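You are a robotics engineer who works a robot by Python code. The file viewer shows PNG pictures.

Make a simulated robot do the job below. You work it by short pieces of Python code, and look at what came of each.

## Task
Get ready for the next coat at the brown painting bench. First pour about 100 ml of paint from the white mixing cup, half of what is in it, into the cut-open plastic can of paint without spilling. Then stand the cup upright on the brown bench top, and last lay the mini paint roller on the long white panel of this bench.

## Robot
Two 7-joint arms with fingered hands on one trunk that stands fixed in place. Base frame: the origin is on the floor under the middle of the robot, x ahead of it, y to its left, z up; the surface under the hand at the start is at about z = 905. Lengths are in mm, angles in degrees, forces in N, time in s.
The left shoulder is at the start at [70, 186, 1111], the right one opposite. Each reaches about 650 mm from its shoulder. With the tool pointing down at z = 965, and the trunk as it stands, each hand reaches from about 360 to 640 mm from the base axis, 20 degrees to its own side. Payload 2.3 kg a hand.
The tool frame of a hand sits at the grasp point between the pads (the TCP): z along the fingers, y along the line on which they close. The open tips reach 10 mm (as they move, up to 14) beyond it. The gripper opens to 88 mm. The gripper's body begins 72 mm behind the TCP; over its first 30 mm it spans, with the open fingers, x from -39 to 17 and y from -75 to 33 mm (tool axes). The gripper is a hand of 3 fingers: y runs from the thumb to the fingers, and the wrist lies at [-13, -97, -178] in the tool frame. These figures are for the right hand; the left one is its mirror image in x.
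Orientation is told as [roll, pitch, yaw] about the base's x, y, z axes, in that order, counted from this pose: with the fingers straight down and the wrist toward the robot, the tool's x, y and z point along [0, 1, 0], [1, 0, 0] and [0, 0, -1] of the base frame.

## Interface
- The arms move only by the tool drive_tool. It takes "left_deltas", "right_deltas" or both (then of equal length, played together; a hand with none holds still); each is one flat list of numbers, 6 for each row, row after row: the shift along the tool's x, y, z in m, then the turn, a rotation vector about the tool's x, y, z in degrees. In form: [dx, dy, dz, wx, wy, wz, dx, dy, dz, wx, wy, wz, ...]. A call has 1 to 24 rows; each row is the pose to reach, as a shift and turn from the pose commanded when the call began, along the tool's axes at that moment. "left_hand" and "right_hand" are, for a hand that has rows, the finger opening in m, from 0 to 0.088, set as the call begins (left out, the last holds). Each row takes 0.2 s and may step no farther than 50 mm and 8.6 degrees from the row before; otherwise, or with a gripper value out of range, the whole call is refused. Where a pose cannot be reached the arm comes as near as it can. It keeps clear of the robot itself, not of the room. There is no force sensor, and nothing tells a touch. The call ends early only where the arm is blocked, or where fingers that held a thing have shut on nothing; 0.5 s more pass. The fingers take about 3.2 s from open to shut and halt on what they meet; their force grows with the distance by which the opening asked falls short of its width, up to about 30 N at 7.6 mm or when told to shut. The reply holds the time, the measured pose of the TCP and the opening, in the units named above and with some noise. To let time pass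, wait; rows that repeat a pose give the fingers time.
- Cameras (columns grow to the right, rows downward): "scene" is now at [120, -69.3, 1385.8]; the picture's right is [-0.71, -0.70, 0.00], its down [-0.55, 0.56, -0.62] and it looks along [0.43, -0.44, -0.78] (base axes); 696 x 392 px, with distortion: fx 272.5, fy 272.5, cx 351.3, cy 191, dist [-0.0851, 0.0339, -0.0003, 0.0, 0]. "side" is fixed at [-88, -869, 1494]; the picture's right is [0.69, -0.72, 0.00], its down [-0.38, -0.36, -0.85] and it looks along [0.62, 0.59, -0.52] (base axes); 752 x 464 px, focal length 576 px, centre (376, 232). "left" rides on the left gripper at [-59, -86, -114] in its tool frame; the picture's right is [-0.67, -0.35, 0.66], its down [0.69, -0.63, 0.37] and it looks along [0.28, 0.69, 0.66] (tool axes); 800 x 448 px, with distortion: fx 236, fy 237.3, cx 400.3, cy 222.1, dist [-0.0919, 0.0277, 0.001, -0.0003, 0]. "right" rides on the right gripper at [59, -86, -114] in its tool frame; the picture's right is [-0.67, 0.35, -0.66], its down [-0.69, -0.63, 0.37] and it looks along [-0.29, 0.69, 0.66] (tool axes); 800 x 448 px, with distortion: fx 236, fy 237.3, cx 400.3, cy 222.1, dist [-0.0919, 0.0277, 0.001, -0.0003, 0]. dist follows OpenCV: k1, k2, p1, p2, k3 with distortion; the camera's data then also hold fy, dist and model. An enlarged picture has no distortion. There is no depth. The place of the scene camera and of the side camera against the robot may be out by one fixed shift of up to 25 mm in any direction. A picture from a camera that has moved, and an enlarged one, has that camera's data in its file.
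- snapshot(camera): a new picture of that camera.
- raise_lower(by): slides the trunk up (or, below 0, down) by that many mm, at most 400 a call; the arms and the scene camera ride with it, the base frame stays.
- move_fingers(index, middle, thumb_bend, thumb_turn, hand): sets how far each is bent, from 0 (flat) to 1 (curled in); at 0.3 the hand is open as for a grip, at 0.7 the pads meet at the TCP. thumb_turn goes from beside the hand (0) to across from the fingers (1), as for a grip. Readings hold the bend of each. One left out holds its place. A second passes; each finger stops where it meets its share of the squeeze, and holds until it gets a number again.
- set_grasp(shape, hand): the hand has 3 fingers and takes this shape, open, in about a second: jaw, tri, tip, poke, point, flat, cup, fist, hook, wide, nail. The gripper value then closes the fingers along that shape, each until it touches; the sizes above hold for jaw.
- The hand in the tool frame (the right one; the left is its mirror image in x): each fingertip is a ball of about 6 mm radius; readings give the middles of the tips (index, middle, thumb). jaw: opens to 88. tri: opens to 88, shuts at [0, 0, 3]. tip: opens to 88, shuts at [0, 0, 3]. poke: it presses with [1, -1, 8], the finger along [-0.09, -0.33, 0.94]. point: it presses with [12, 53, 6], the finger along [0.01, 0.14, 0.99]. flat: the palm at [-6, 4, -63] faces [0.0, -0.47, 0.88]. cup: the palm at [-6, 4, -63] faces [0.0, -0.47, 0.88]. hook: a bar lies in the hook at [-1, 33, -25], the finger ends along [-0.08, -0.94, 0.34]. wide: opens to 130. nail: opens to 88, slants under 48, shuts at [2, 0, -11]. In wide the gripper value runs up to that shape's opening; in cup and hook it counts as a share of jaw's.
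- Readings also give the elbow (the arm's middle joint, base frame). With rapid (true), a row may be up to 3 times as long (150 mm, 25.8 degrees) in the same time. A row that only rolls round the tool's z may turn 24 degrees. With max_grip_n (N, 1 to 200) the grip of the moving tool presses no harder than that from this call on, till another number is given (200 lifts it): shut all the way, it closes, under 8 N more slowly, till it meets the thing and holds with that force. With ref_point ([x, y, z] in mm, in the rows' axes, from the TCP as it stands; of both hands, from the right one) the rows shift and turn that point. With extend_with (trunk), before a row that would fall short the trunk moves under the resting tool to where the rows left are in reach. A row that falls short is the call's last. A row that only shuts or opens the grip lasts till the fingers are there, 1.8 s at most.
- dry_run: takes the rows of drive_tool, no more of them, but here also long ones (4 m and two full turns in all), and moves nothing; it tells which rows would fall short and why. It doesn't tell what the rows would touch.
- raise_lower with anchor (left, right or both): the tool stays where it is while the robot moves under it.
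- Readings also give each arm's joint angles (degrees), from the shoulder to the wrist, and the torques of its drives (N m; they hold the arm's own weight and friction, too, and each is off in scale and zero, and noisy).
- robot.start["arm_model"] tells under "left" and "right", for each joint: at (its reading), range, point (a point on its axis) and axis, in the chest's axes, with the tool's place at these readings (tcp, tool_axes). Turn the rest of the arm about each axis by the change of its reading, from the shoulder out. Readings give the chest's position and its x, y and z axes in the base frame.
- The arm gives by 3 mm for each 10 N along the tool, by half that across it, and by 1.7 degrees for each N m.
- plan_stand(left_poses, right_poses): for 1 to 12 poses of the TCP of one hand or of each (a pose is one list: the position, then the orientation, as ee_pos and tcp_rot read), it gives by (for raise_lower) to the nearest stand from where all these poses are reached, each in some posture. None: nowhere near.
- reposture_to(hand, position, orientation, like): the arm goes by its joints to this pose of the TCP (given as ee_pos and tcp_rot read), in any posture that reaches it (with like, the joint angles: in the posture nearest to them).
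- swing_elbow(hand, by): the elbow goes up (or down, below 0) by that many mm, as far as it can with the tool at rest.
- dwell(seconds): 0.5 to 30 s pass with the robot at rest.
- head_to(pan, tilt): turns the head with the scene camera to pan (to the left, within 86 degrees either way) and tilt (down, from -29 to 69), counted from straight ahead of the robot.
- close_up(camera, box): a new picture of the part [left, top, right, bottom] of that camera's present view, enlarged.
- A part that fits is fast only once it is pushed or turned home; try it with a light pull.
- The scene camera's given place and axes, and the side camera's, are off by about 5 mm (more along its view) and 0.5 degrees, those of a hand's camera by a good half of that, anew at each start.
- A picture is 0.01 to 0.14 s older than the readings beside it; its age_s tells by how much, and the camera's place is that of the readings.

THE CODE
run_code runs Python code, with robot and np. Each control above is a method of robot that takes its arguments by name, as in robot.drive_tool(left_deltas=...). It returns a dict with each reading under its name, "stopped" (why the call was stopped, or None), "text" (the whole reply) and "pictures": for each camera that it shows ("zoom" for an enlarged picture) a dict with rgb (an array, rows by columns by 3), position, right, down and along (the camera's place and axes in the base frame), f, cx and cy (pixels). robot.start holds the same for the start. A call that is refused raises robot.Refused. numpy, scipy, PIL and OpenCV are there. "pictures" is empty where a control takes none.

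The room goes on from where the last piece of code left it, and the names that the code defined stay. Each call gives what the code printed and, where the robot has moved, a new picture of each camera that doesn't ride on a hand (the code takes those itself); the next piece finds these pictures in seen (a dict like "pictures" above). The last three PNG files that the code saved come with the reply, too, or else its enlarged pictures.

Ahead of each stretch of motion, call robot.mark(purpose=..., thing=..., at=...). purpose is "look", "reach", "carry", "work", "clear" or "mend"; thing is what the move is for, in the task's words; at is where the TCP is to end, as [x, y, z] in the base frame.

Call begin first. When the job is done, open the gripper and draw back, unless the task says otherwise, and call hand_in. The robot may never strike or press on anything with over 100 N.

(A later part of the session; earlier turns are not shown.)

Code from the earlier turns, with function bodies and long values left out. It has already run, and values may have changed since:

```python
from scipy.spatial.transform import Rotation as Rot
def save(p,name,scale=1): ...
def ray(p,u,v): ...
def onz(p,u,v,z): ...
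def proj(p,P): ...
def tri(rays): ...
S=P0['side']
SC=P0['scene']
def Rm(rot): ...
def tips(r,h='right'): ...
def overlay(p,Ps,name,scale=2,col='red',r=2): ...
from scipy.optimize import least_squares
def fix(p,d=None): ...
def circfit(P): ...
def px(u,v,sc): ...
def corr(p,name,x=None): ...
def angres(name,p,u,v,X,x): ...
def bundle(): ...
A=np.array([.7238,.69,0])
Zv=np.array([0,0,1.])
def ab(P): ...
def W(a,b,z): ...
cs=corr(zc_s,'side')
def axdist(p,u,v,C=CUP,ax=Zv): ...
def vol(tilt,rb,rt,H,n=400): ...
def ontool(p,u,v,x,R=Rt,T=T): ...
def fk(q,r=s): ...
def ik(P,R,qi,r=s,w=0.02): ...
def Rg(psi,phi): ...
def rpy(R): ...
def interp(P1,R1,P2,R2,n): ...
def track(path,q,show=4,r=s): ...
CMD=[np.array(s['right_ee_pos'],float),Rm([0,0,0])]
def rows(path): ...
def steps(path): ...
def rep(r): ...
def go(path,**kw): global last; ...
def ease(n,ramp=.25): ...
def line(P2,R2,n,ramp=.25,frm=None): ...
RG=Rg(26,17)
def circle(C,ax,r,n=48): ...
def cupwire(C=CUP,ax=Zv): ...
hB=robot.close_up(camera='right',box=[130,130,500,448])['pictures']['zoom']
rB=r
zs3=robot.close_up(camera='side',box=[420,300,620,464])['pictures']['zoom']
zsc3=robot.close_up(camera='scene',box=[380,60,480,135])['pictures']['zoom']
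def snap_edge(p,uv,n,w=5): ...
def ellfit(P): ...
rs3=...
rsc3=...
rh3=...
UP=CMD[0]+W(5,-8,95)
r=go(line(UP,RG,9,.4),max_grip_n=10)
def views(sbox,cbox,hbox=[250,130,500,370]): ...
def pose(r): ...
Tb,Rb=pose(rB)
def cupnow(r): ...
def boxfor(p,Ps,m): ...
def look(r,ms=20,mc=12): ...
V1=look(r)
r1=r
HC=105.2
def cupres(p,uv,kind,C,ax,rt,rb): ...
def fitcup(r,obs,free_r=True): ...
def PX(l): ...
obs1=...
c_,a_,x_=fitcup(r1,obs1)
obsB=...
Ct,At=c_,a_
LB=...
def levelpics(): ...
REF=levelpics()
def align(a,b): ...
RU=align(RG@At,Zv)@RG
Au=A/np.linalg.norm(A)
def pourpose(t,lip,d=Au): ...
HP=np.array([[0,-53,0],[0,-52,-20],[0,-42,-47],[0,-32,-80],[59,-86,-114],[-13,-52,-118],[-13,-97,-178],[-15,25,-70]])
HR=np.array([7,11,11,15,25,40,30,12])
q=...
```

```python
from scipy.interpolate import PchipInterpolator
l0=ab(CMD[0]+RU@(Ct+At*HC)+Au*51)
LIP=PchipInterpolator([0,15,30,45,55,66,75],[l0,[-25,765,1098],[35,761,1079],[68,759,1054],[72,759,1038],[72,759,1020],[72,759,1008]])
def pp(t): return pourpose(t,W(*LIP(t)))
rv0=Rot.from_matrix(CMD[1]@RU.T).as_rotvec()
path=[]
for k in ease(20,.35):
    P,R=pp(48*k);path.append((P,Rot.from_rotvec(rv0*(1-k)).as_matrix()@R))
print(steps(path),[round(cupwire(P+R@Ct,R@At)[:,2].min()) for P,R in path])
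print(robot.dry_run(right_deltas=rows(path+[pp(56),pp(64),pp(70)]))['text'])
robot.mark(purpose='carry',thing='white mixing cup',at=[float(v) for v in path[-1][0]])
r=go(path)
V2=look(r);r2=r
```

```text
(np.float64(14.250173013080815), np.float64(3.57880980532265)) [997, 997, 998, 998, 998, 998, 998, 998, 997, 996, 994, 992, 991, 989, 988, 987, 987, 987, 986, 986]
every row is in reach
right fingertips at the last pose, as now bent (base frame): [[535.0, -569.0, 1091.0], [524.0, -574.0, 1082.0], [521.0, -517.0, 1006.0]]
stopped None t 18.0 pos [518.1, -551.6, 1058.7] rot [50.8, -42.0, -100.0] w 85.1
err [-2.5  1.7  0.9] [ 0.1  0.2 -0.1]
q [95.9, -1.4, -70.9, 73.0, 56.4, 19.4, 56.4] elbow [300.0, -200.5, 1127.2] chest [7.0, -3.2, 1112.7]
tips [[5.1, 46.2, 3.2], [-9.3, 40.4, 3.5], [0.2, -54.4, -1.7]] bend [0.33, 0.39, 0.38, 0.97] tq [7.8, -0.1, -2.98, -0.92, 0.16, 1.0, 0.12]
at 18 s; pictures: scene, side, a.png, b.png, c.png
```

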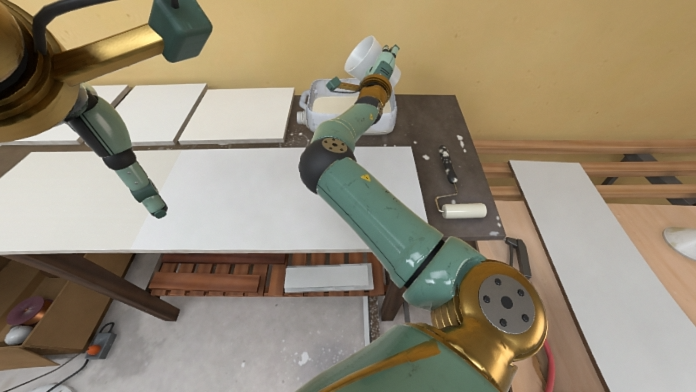

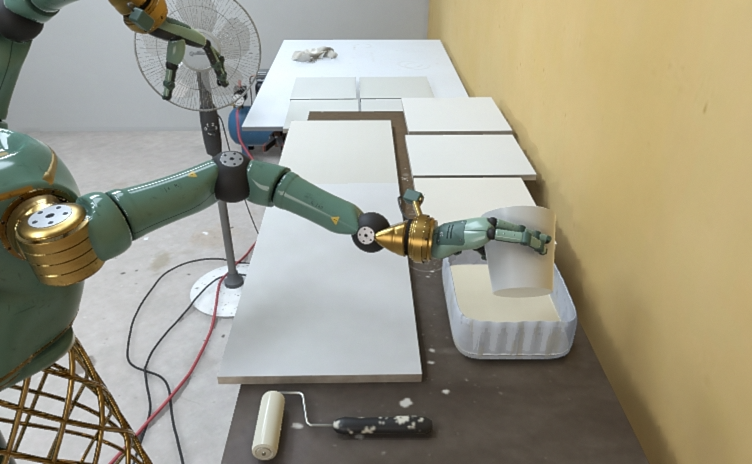

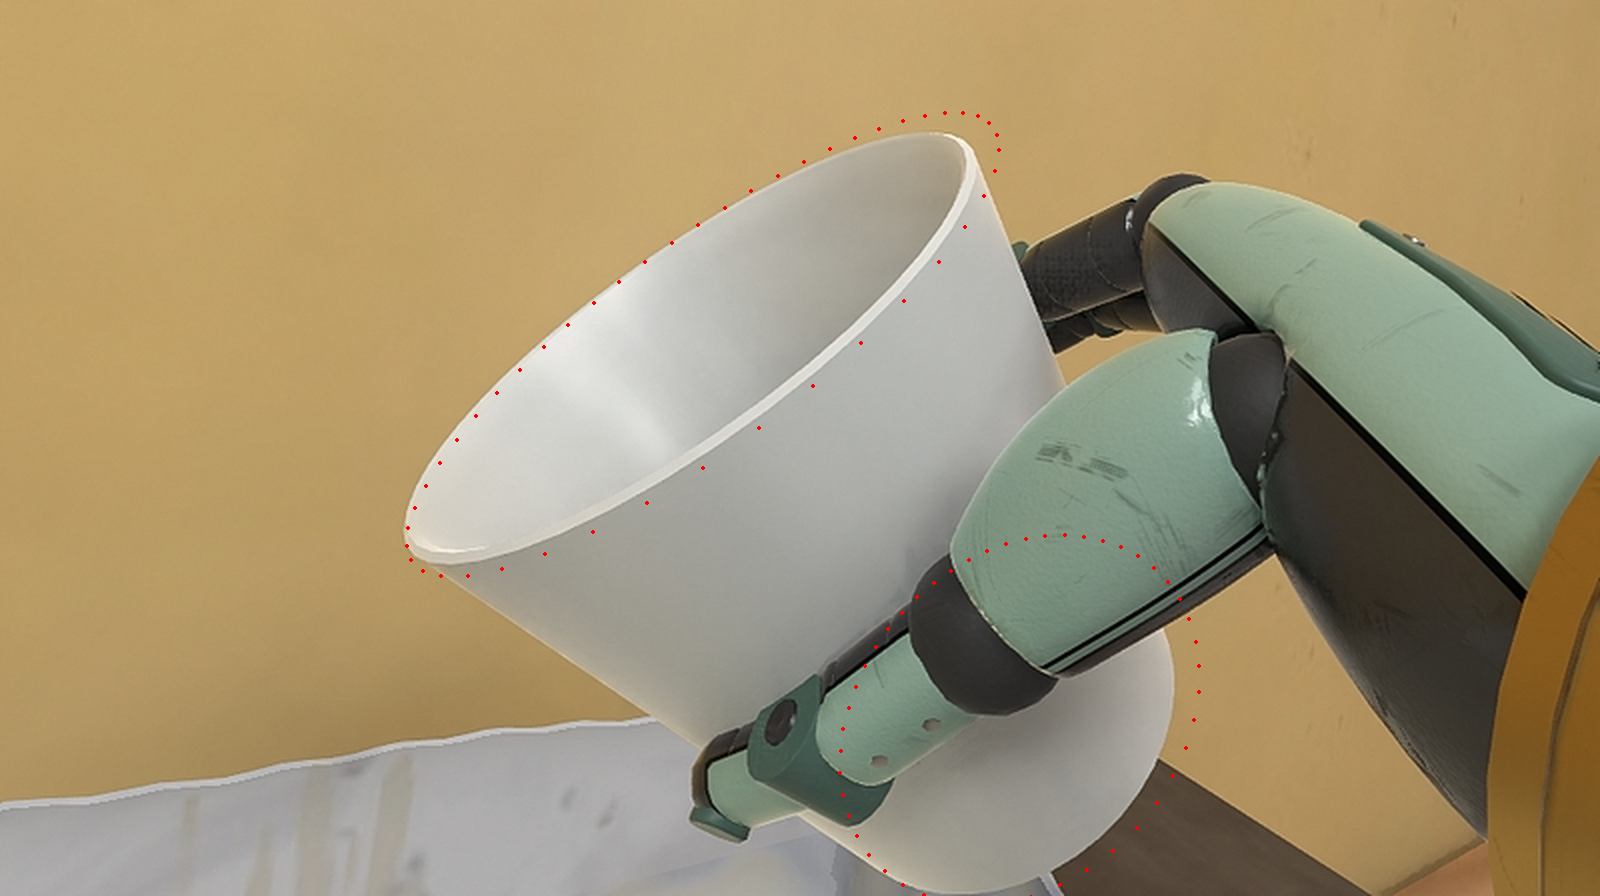

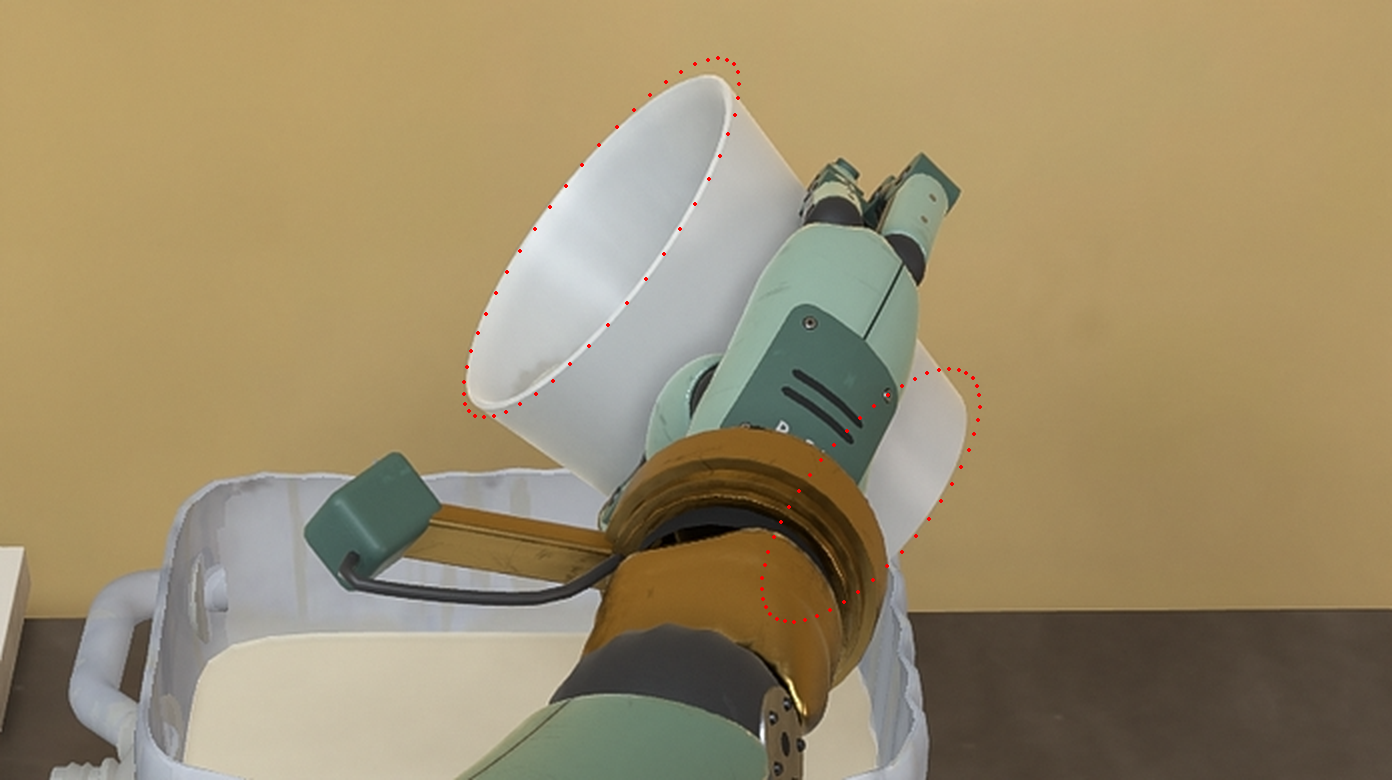

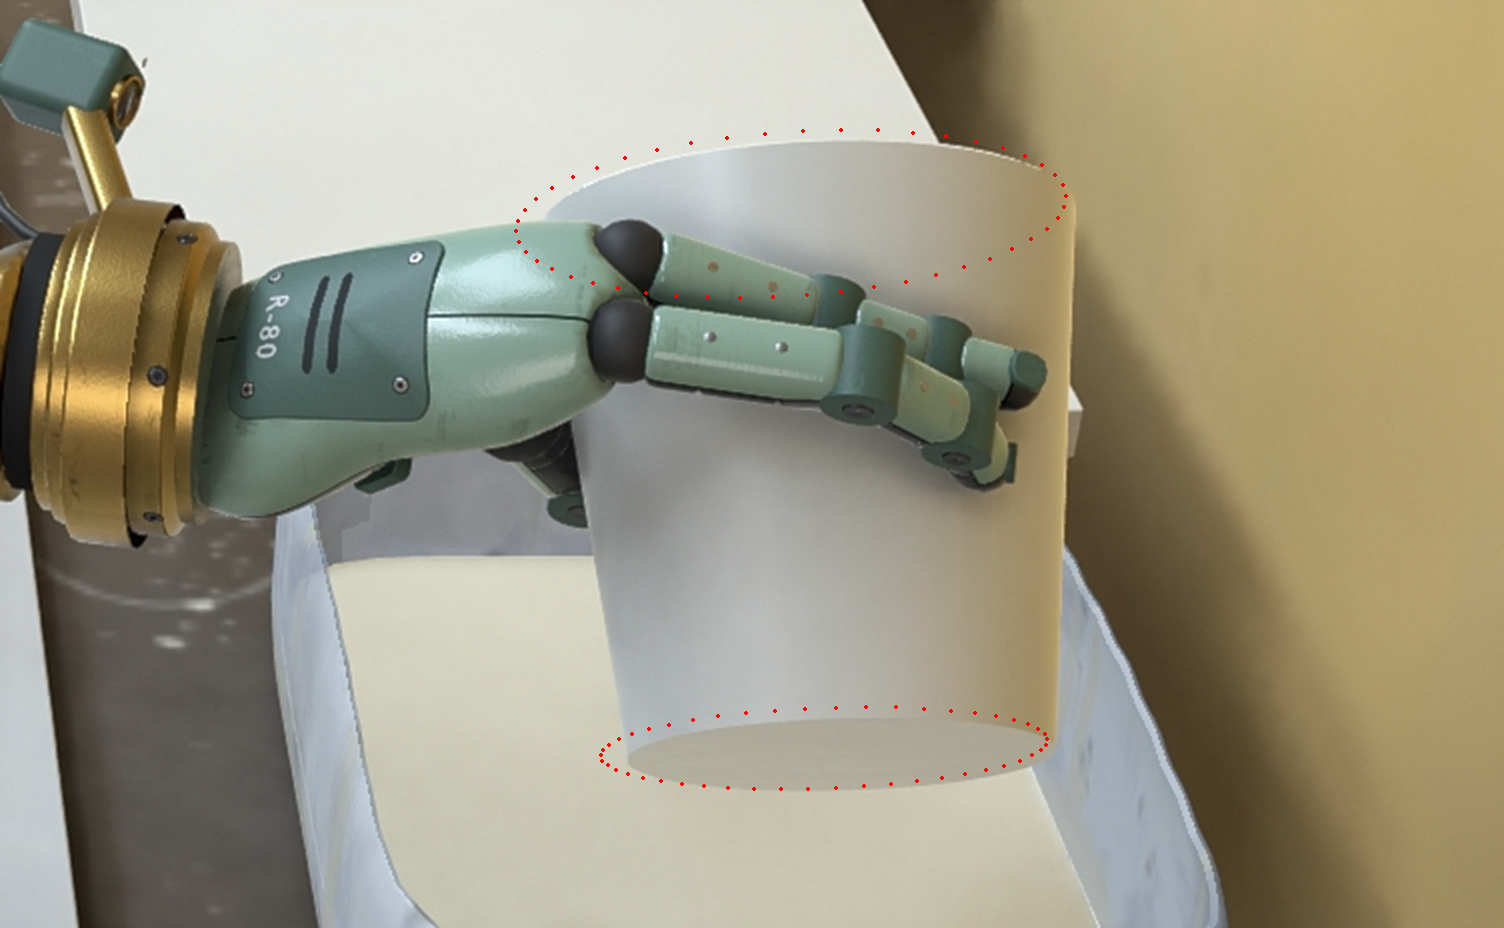

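```python
obs2=[('right',V2[0],'rim',PX([(404,530),(425,477),(495,394),(600,297),(720,210),(830,153),(925,132),(963,141),(976,175),(950,240),(890,313),(800,385),(700,456),(590,522),(470,563),(425,557)])),
('right',V2[0],'side',PX([(470,595),(600,682),(690,741),(1000,218),(1055,355)])),
('right',V2[0],'bot',PX([(900,879),(1050,874),(1120,825),(1163,752),(1174,685)])),
('scene',V2[1],'rim',PX([(466,385),(478,325),(520,242),(580,162),(650,100),(708,74),(731,90),(727,140),(690,215),(630,303),(560,374),(490,411)])),
('scene',V2[1],'side',PX([(510,430),(590,484),(750,120),(800,183),(920,342),(955,387)])),
('scene',V2[1],'bot',PX([(966,425),(950,475),(910,540)])),
('side',V2[2],'rim',PX([(560,203),(640,168),(750,147),(860,141),(970,149),(1050,174)])),
('side',V2[2],'side',PX([(577,450),(600,590),(622,720),(1074,260),(1065,510),(1058,700)])),
('side',V2[2],'bot',PX([(640,772),(720,787),(830,790),(950,781),(1040,759),(700,730),(830,719),(950,719)]))]
c_,a_,x_=fitcup(r2,obs2)
def edge_row(p,u0,u1,v0,v1):
    im=p['rgb'].astype(float)[v0:v1,u0:u1,0].mean(1);g=np.diff(im);i=g.argmax();w=np.clip(g[i-2:i+3],0,None)
    return v0+.5+(np.arange(i-2,i+3)*w).sum()/w.sum()
e0=edge_row(REF['s1'],115,190,150,195);print(e0)
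cr=corr(REF['s1'],'side');cc=corr(REF['c1'],'scene')
for z in (912,915,918,921):
    print(z,ab(onz(cr,150,e0,z)),[ab(onz(cc,*px(u,v,2),z)) for u,v in [(252,420),(1168,420),(700,296),(700,716)]],ab(onz(cs,*px(1030,460,2),z)),ab(onz(cs,*px(650,831,2),z)))
def rise():
    p=robot.close_up(camera='side',box=LB['s1'][1])['pictures']['zoom'];e=edge_row(p,115,190,150,195)
    def zat(v):
        o,d=ray(cr,150,v);return (o+d*(164-o@A)/(d@A))[2]
    return zat(e)-zat(e0),p
dz,p=rise();print(dz);save(p,'a.png',1.5)
```

```text
Ct [-52.35  -8.14  15.74] mid [ 1.07 -7.37  2.65] At [ 97.12   1.4  -23.79] r [49.61 38.71] shifts [-6.52 -7.71  5.21 -1.39  0.31  0.43] rms 0.53 
world tilt 47.12 dir(ab) [73.28 -0.64 68.04] foot [ -40.33  756.38 1015.71]
177.45880452342487
912 [174.3 719.4 912. ] [array([165.1, 798.6, 912. ]), array([-60.8, 799.8, 912. ]), array([ 55.2, 852.8, 912. ]), array([ 52.9, 687.3, 912. ])] [ 83.2 846.5 912. ] [-51.  728.1 912. ]
915 [169.9 718.5 915. ] [array([164.3, 794.3, 915. ]), array([-60.1, 795.5, 915. ]), array([ 55.2, 848.1, 915. ]), array([ 52.9, 683.7, 915. ])] [ 79.3 845.  915. ] [-54.2 727.2 915. ]
918 [165.5 717.7 918. ] [array([163.5, 789.9, 918. ]), array([-59.5, 791.1, 918. ]), array([ 55.1, 843.4, 918. ]), array([ 52.8, 680.1, 918. ])] [ 75.4 843.5 918. ] [-57.4 726.4 918. ]
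921 [161.2 716.9 921. ] [array([162.7, 785.6, 921. ]), array([-58.8, 786.8, 921. ]), array([ 55. , 838.7, 921. ]), array([ 52.7, 676.5, 921. ])] [ 71.5 842.  921. ] [-60.5 725.5 921. ]
-0.008372082658752333
at 20 s; pictures: a.png
```

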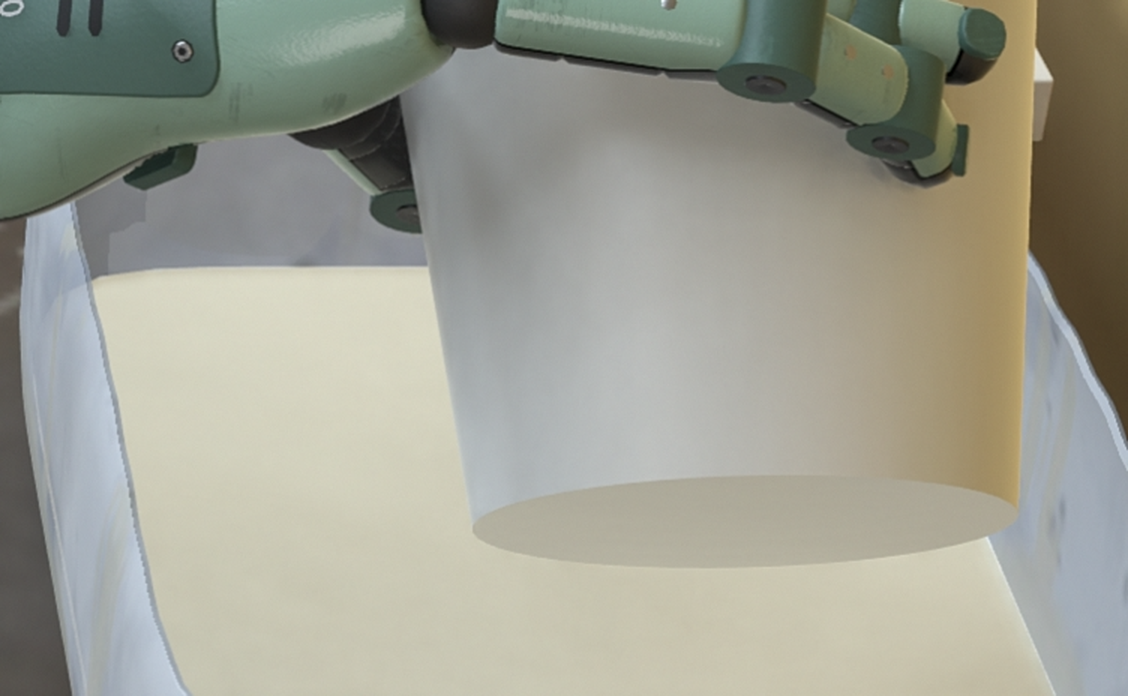

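```python
robot.mark(purpose='work',thing='pour paint from the white mixing cup into the cut-open plastic can',at=[float(v) for v in pp(65)[0]])
tc=48
def tilt(t,n,hold=0):
    global tc
    r=go([pp(tc+(t-tc)*k) for k in ease(n,.25)]+[pp(t)]*hold);tc=t;return r
r=tilt(61,13,3)
dz,p=rise();print('rise',dz,'ml',dz*35.6)
V3=look(r);r3=r
dz,p=rise();print('rise',dz,'ml',dz*35.6)
```

```text
stopped None t 23.8 pos [522.9, -547.9, 1054.7] rot [39.1, -52.0, -91.5] w 85.1
err [-2.1  1.3  1.5] [-0.  -0.3 -0.2]
q [87.5, -3.5, -80.8, 71.3, 65.3, 16.7, 46.9] elbow [299.4, -194.8, 1095.9] chest [6.8, -3.9, 1111.3]
tips [[5.1, 44.8, 3.5], [-9.3, 40.4, 3.5], [1.2, -54.9, -0.2]] bend [0.33, 0.39, 0.38, 0.97] tq [7.56, -0.01, -3.15, -0.18, 0.25, 0.9, 0.08]
rise 0.21474515778970726 ml 7.644927617313579
rise 0.3867230257404799 ml 13.767339716361086
at 26 s; pictures: scene, side, a.png, b.png, c.png
```

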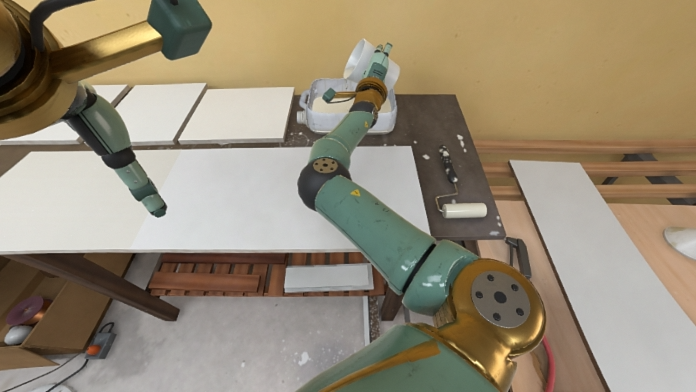

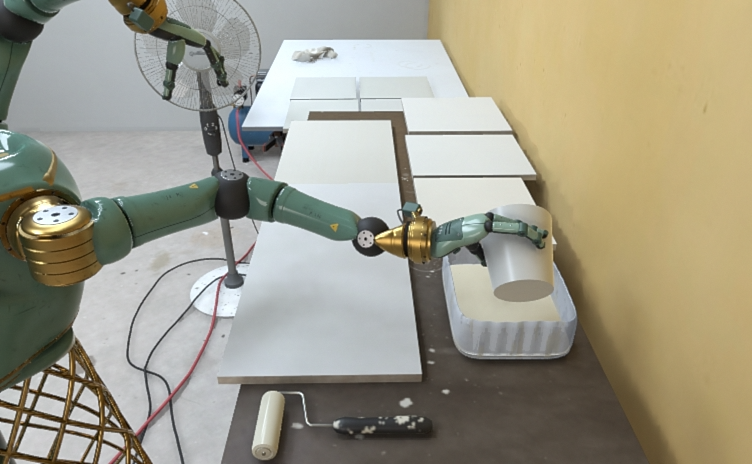

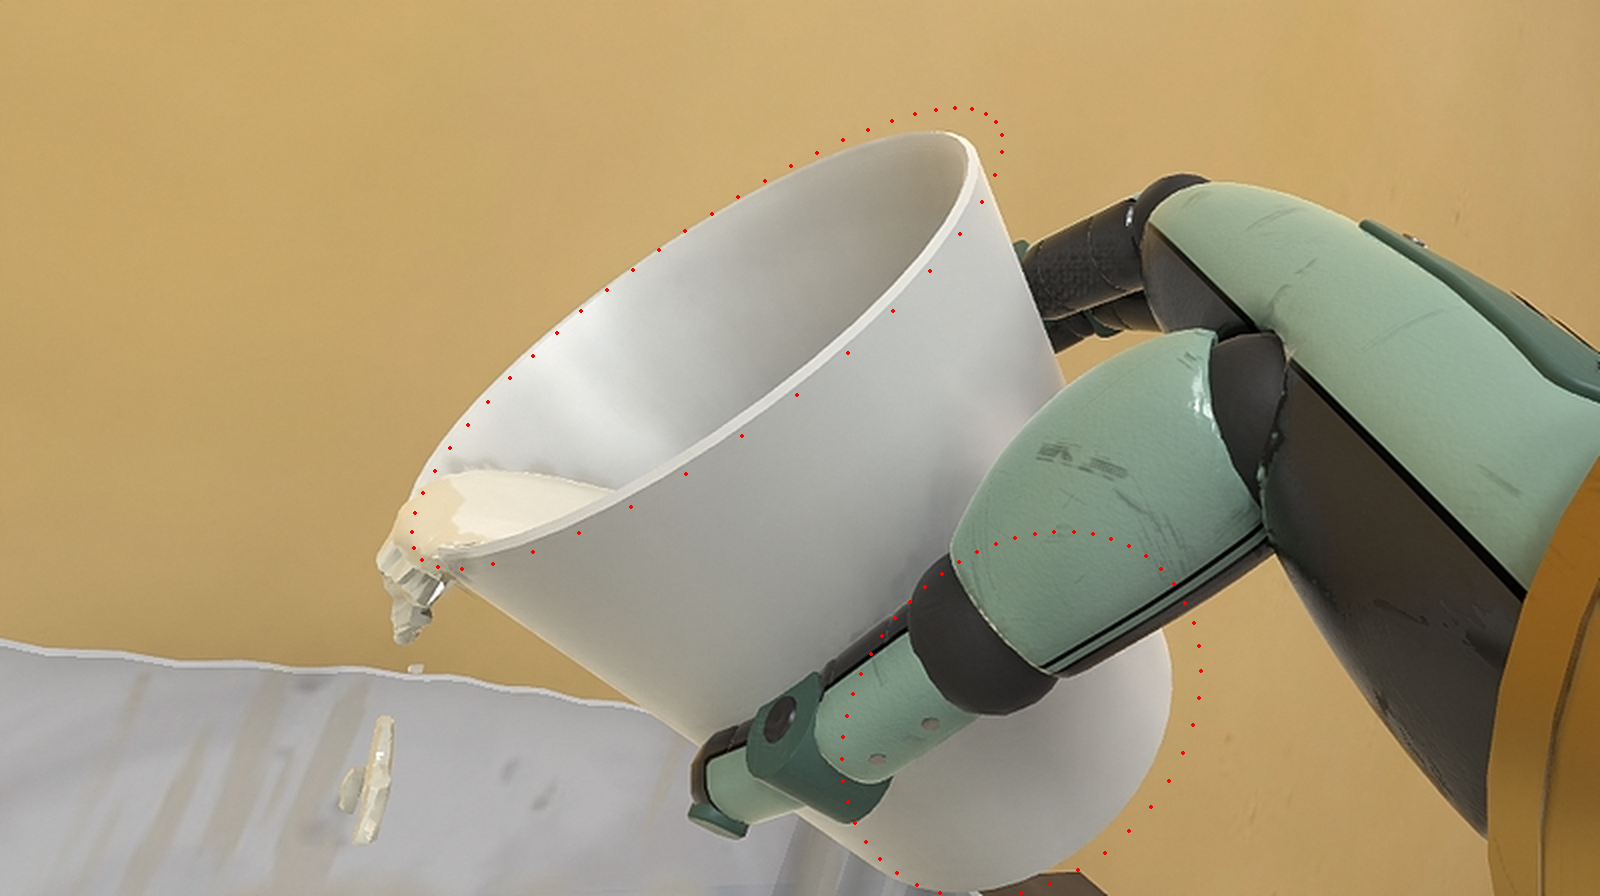

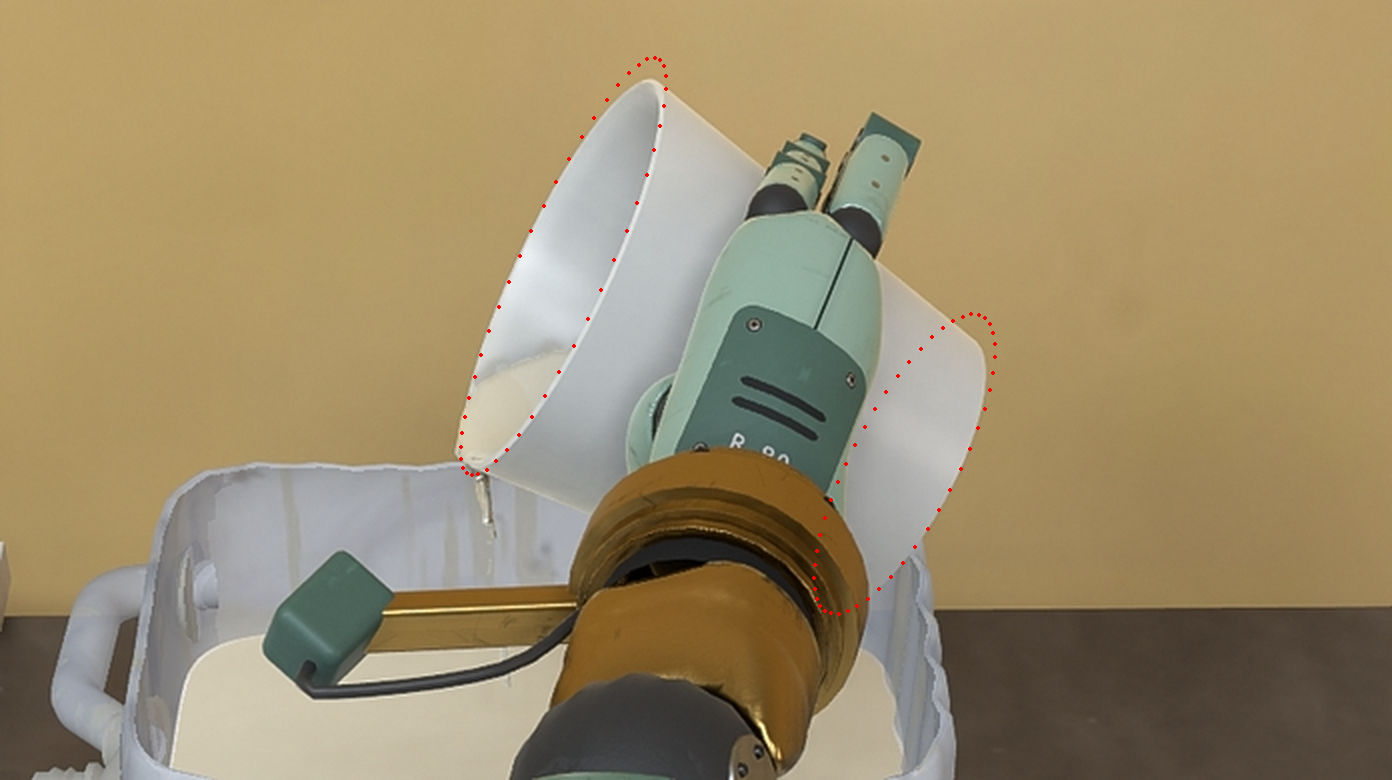

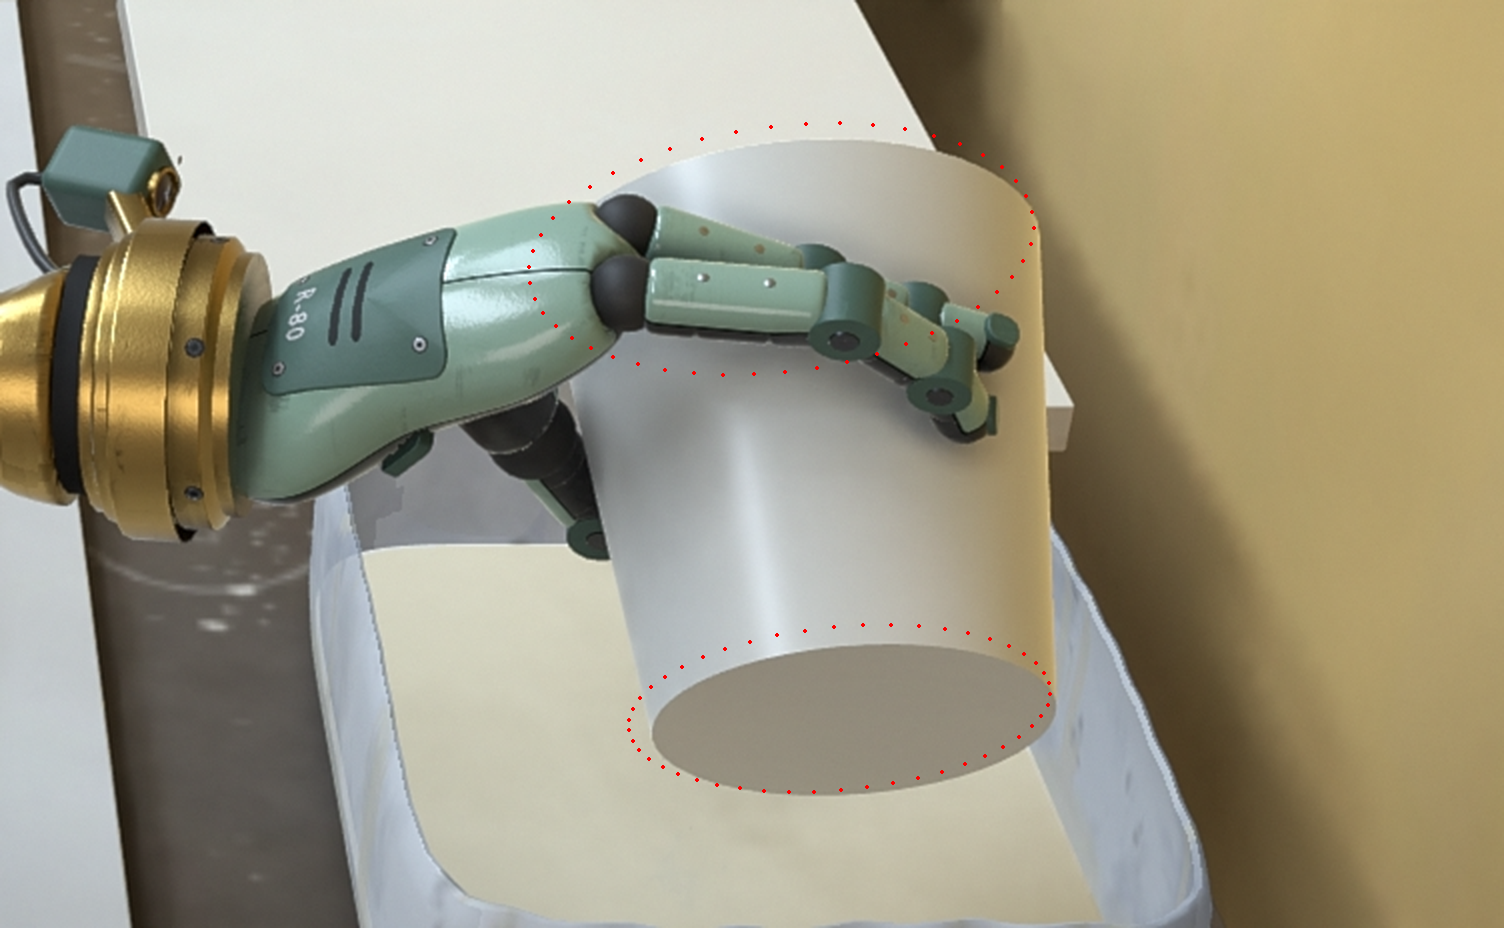

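```python
LOG=[]
def rise():
    rr=robot.close_up(camera='side',box=LB['s1'][1]);p=rr['pictures']['zoom']
    def zat(v):
        o,d=ray(cr,150,v);return (o+d*(164-o@A)/(d@A))[2]
    dz=[zat(edge_row(p,a,b,158,190))-zat(edge_row(REF['s1'],a,b,158,190)) for a,b in [(105,135),(135,170)]]
    LOG.append((rr.get('clock'),tc,round(dz[0]*35.6,1),round(dz[1]*35.6,1)));print(LOG[-1])
    return np.mean(dz)*35.6,p
rise()
r=tilt(66,6,3)
v,p=rise()
w=cupwire(*cupnow(r));V4=views(boxfor(S,w,20),boxfor(SC,w,12));r4=r
v,p=rise()
for pic,f in zip(V4,'abc'): save(pic,f+'.png',2)
```

```text
(None, 61, np.float64(24.4), np.float64(23.1))
stopped None t 30.4 pos [525.2, -545.3, 1051.7] rot [32.5, -55.4, -85.9] w 85.1
err [-1.6  2.2  0.4] [-0.  -0.1  0.1]
q [85.0, -3.6, -83.4, 70.3, 68.0, 16.4, 42.4] elbow [301.7, -193.2, 1087.8] chest [6.7, -3.8, 1111.3]
tips [[5.1, 44.8, 3.5], [-9.3, 40.4, 3.5], [1.2, -54.9, -0.2]] bend [0.33, 0.39, 0.38, 0.97] tq [7.51, -0.36, -2.97, 0.18, 0.22, 0.81, 0.08]
(None, 66, np.float64(34.6), np.float64(35.8))
(None, 66, np.float64(57.4), np.float64(50.9))
at 31 s; pictures: scene, side, a.png, b.png, c.png
```

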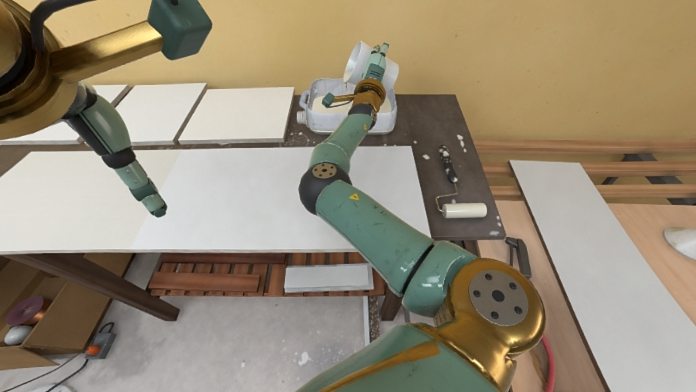

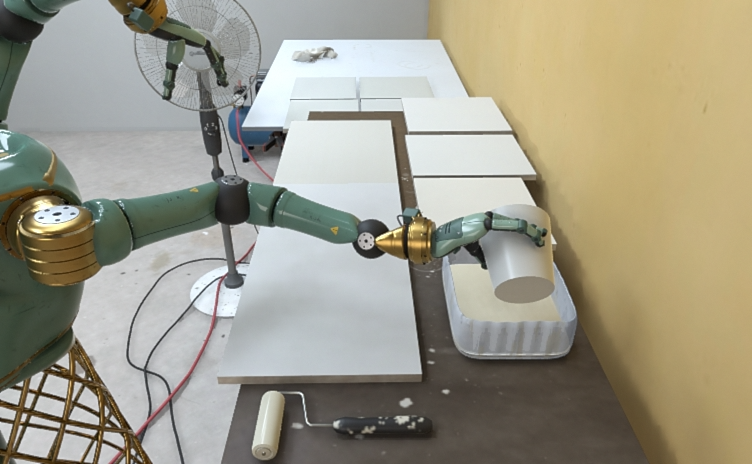

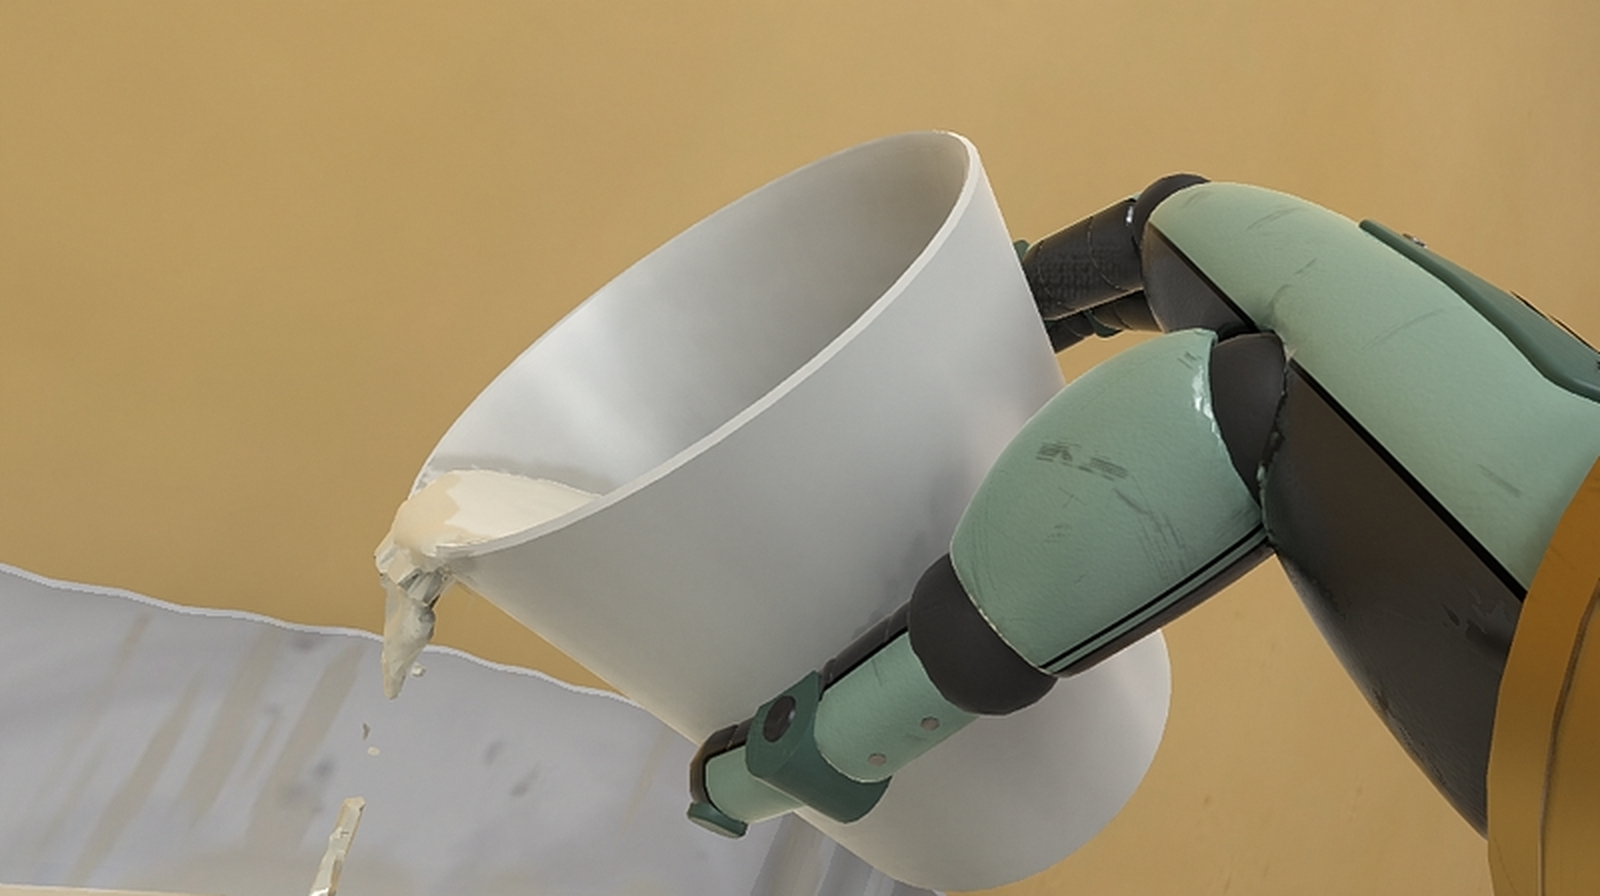

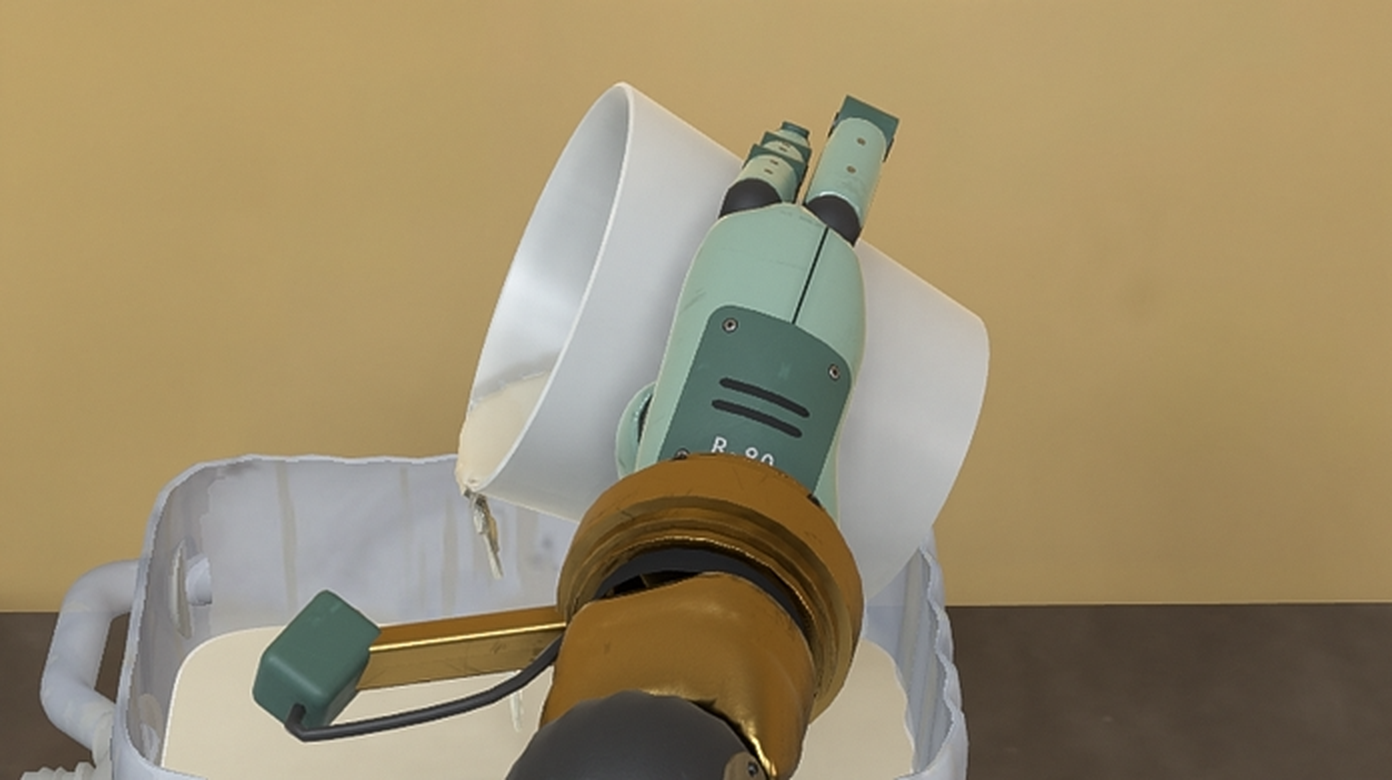

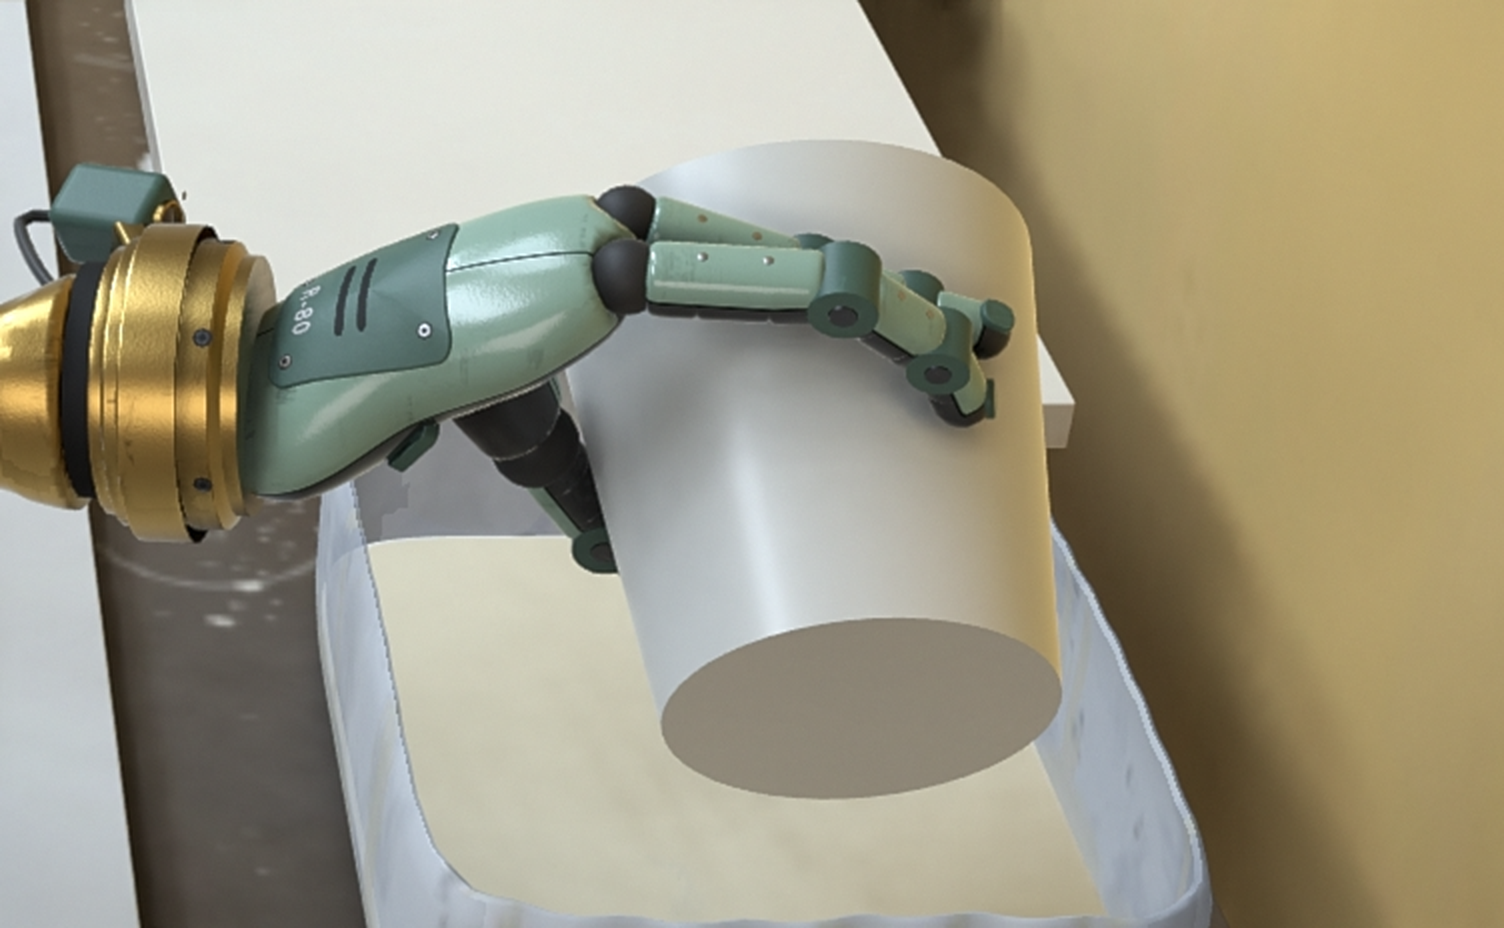

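```python
from scipy.optimize import brentq
def hitcone(p,u,v,C,ax,rt,rb):
    o,d=ray(p,u,v)
    def g(t):
        X=o+d*t-C;h=X@ax;return np.linalg.norm(X-h*ax)-(rb+(rt-rb)*h/HC)
    ts=np.linspace(50,1000,951);gs=np.array([g(t) for t in ts]);i=np.where(gs<0)[0].max()
    return o+d*brentq(g,ts[i],ts[i+1])
def volh(tilt,head,rb=39.3,rt=50.6,H=101.5,n=400):
    t=np.radians(tilt);h=(np.arange(n)+.5)/n*H;r=rb+(rt-rb)*h/H
    x0=rt-(H-h)/np.tan(t)-head/np.sin(t);c=np.clip(x0/r,-1,1)
    return (r*r*(np.arccos(c)-c*np.sqrt(1-c*c))).sum()*H/n/1000
def cupvol(r,p,uv):
    T,R=pose(r);C,ax=T+R@c_,R@a_;tl=np.degrees(np.arccos(ax[2]))
    lipz=circle(C+ax*HC,ax,47.9,360)[:,2].min()
    hs=np.array([hitcone(corr(p,'right'),u,v,C,ax,47.9,37)[2]-lipz for u,v in PX(uv)])
    print('tilt',round(tl,1),'heads',hs,'left',[round(volh(tl,h)) for h in hs],'at zero head',round(volh(tl,0)))
rise()
cupvol(r3,V3[0],[(500,472),(560,479),(608,489)])
cupvol(r4,V4[0],[(500,473),(560,485),(598,495)])
v,p=rise()
h5=robot.close_up(camera='right',box=[250,130,500,370])['pictures']['zoom'];save(h5,'a.png',2);save(p,'b.png',2)
```

```text
(None, 66, np.float64(63.5), np.float64(60.9))
tilt 59.9 heads [4.1 4.5 4.3] left [177, 180, 179] at zero head 142
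tilt 65.1 heads [5.9 6.7 6.9] left [144, 150, 152] at zero head 97
(None, 66, np.float64(63.8), np.float64(61.1))
at 33 s; pictures: a.png, b.png
```

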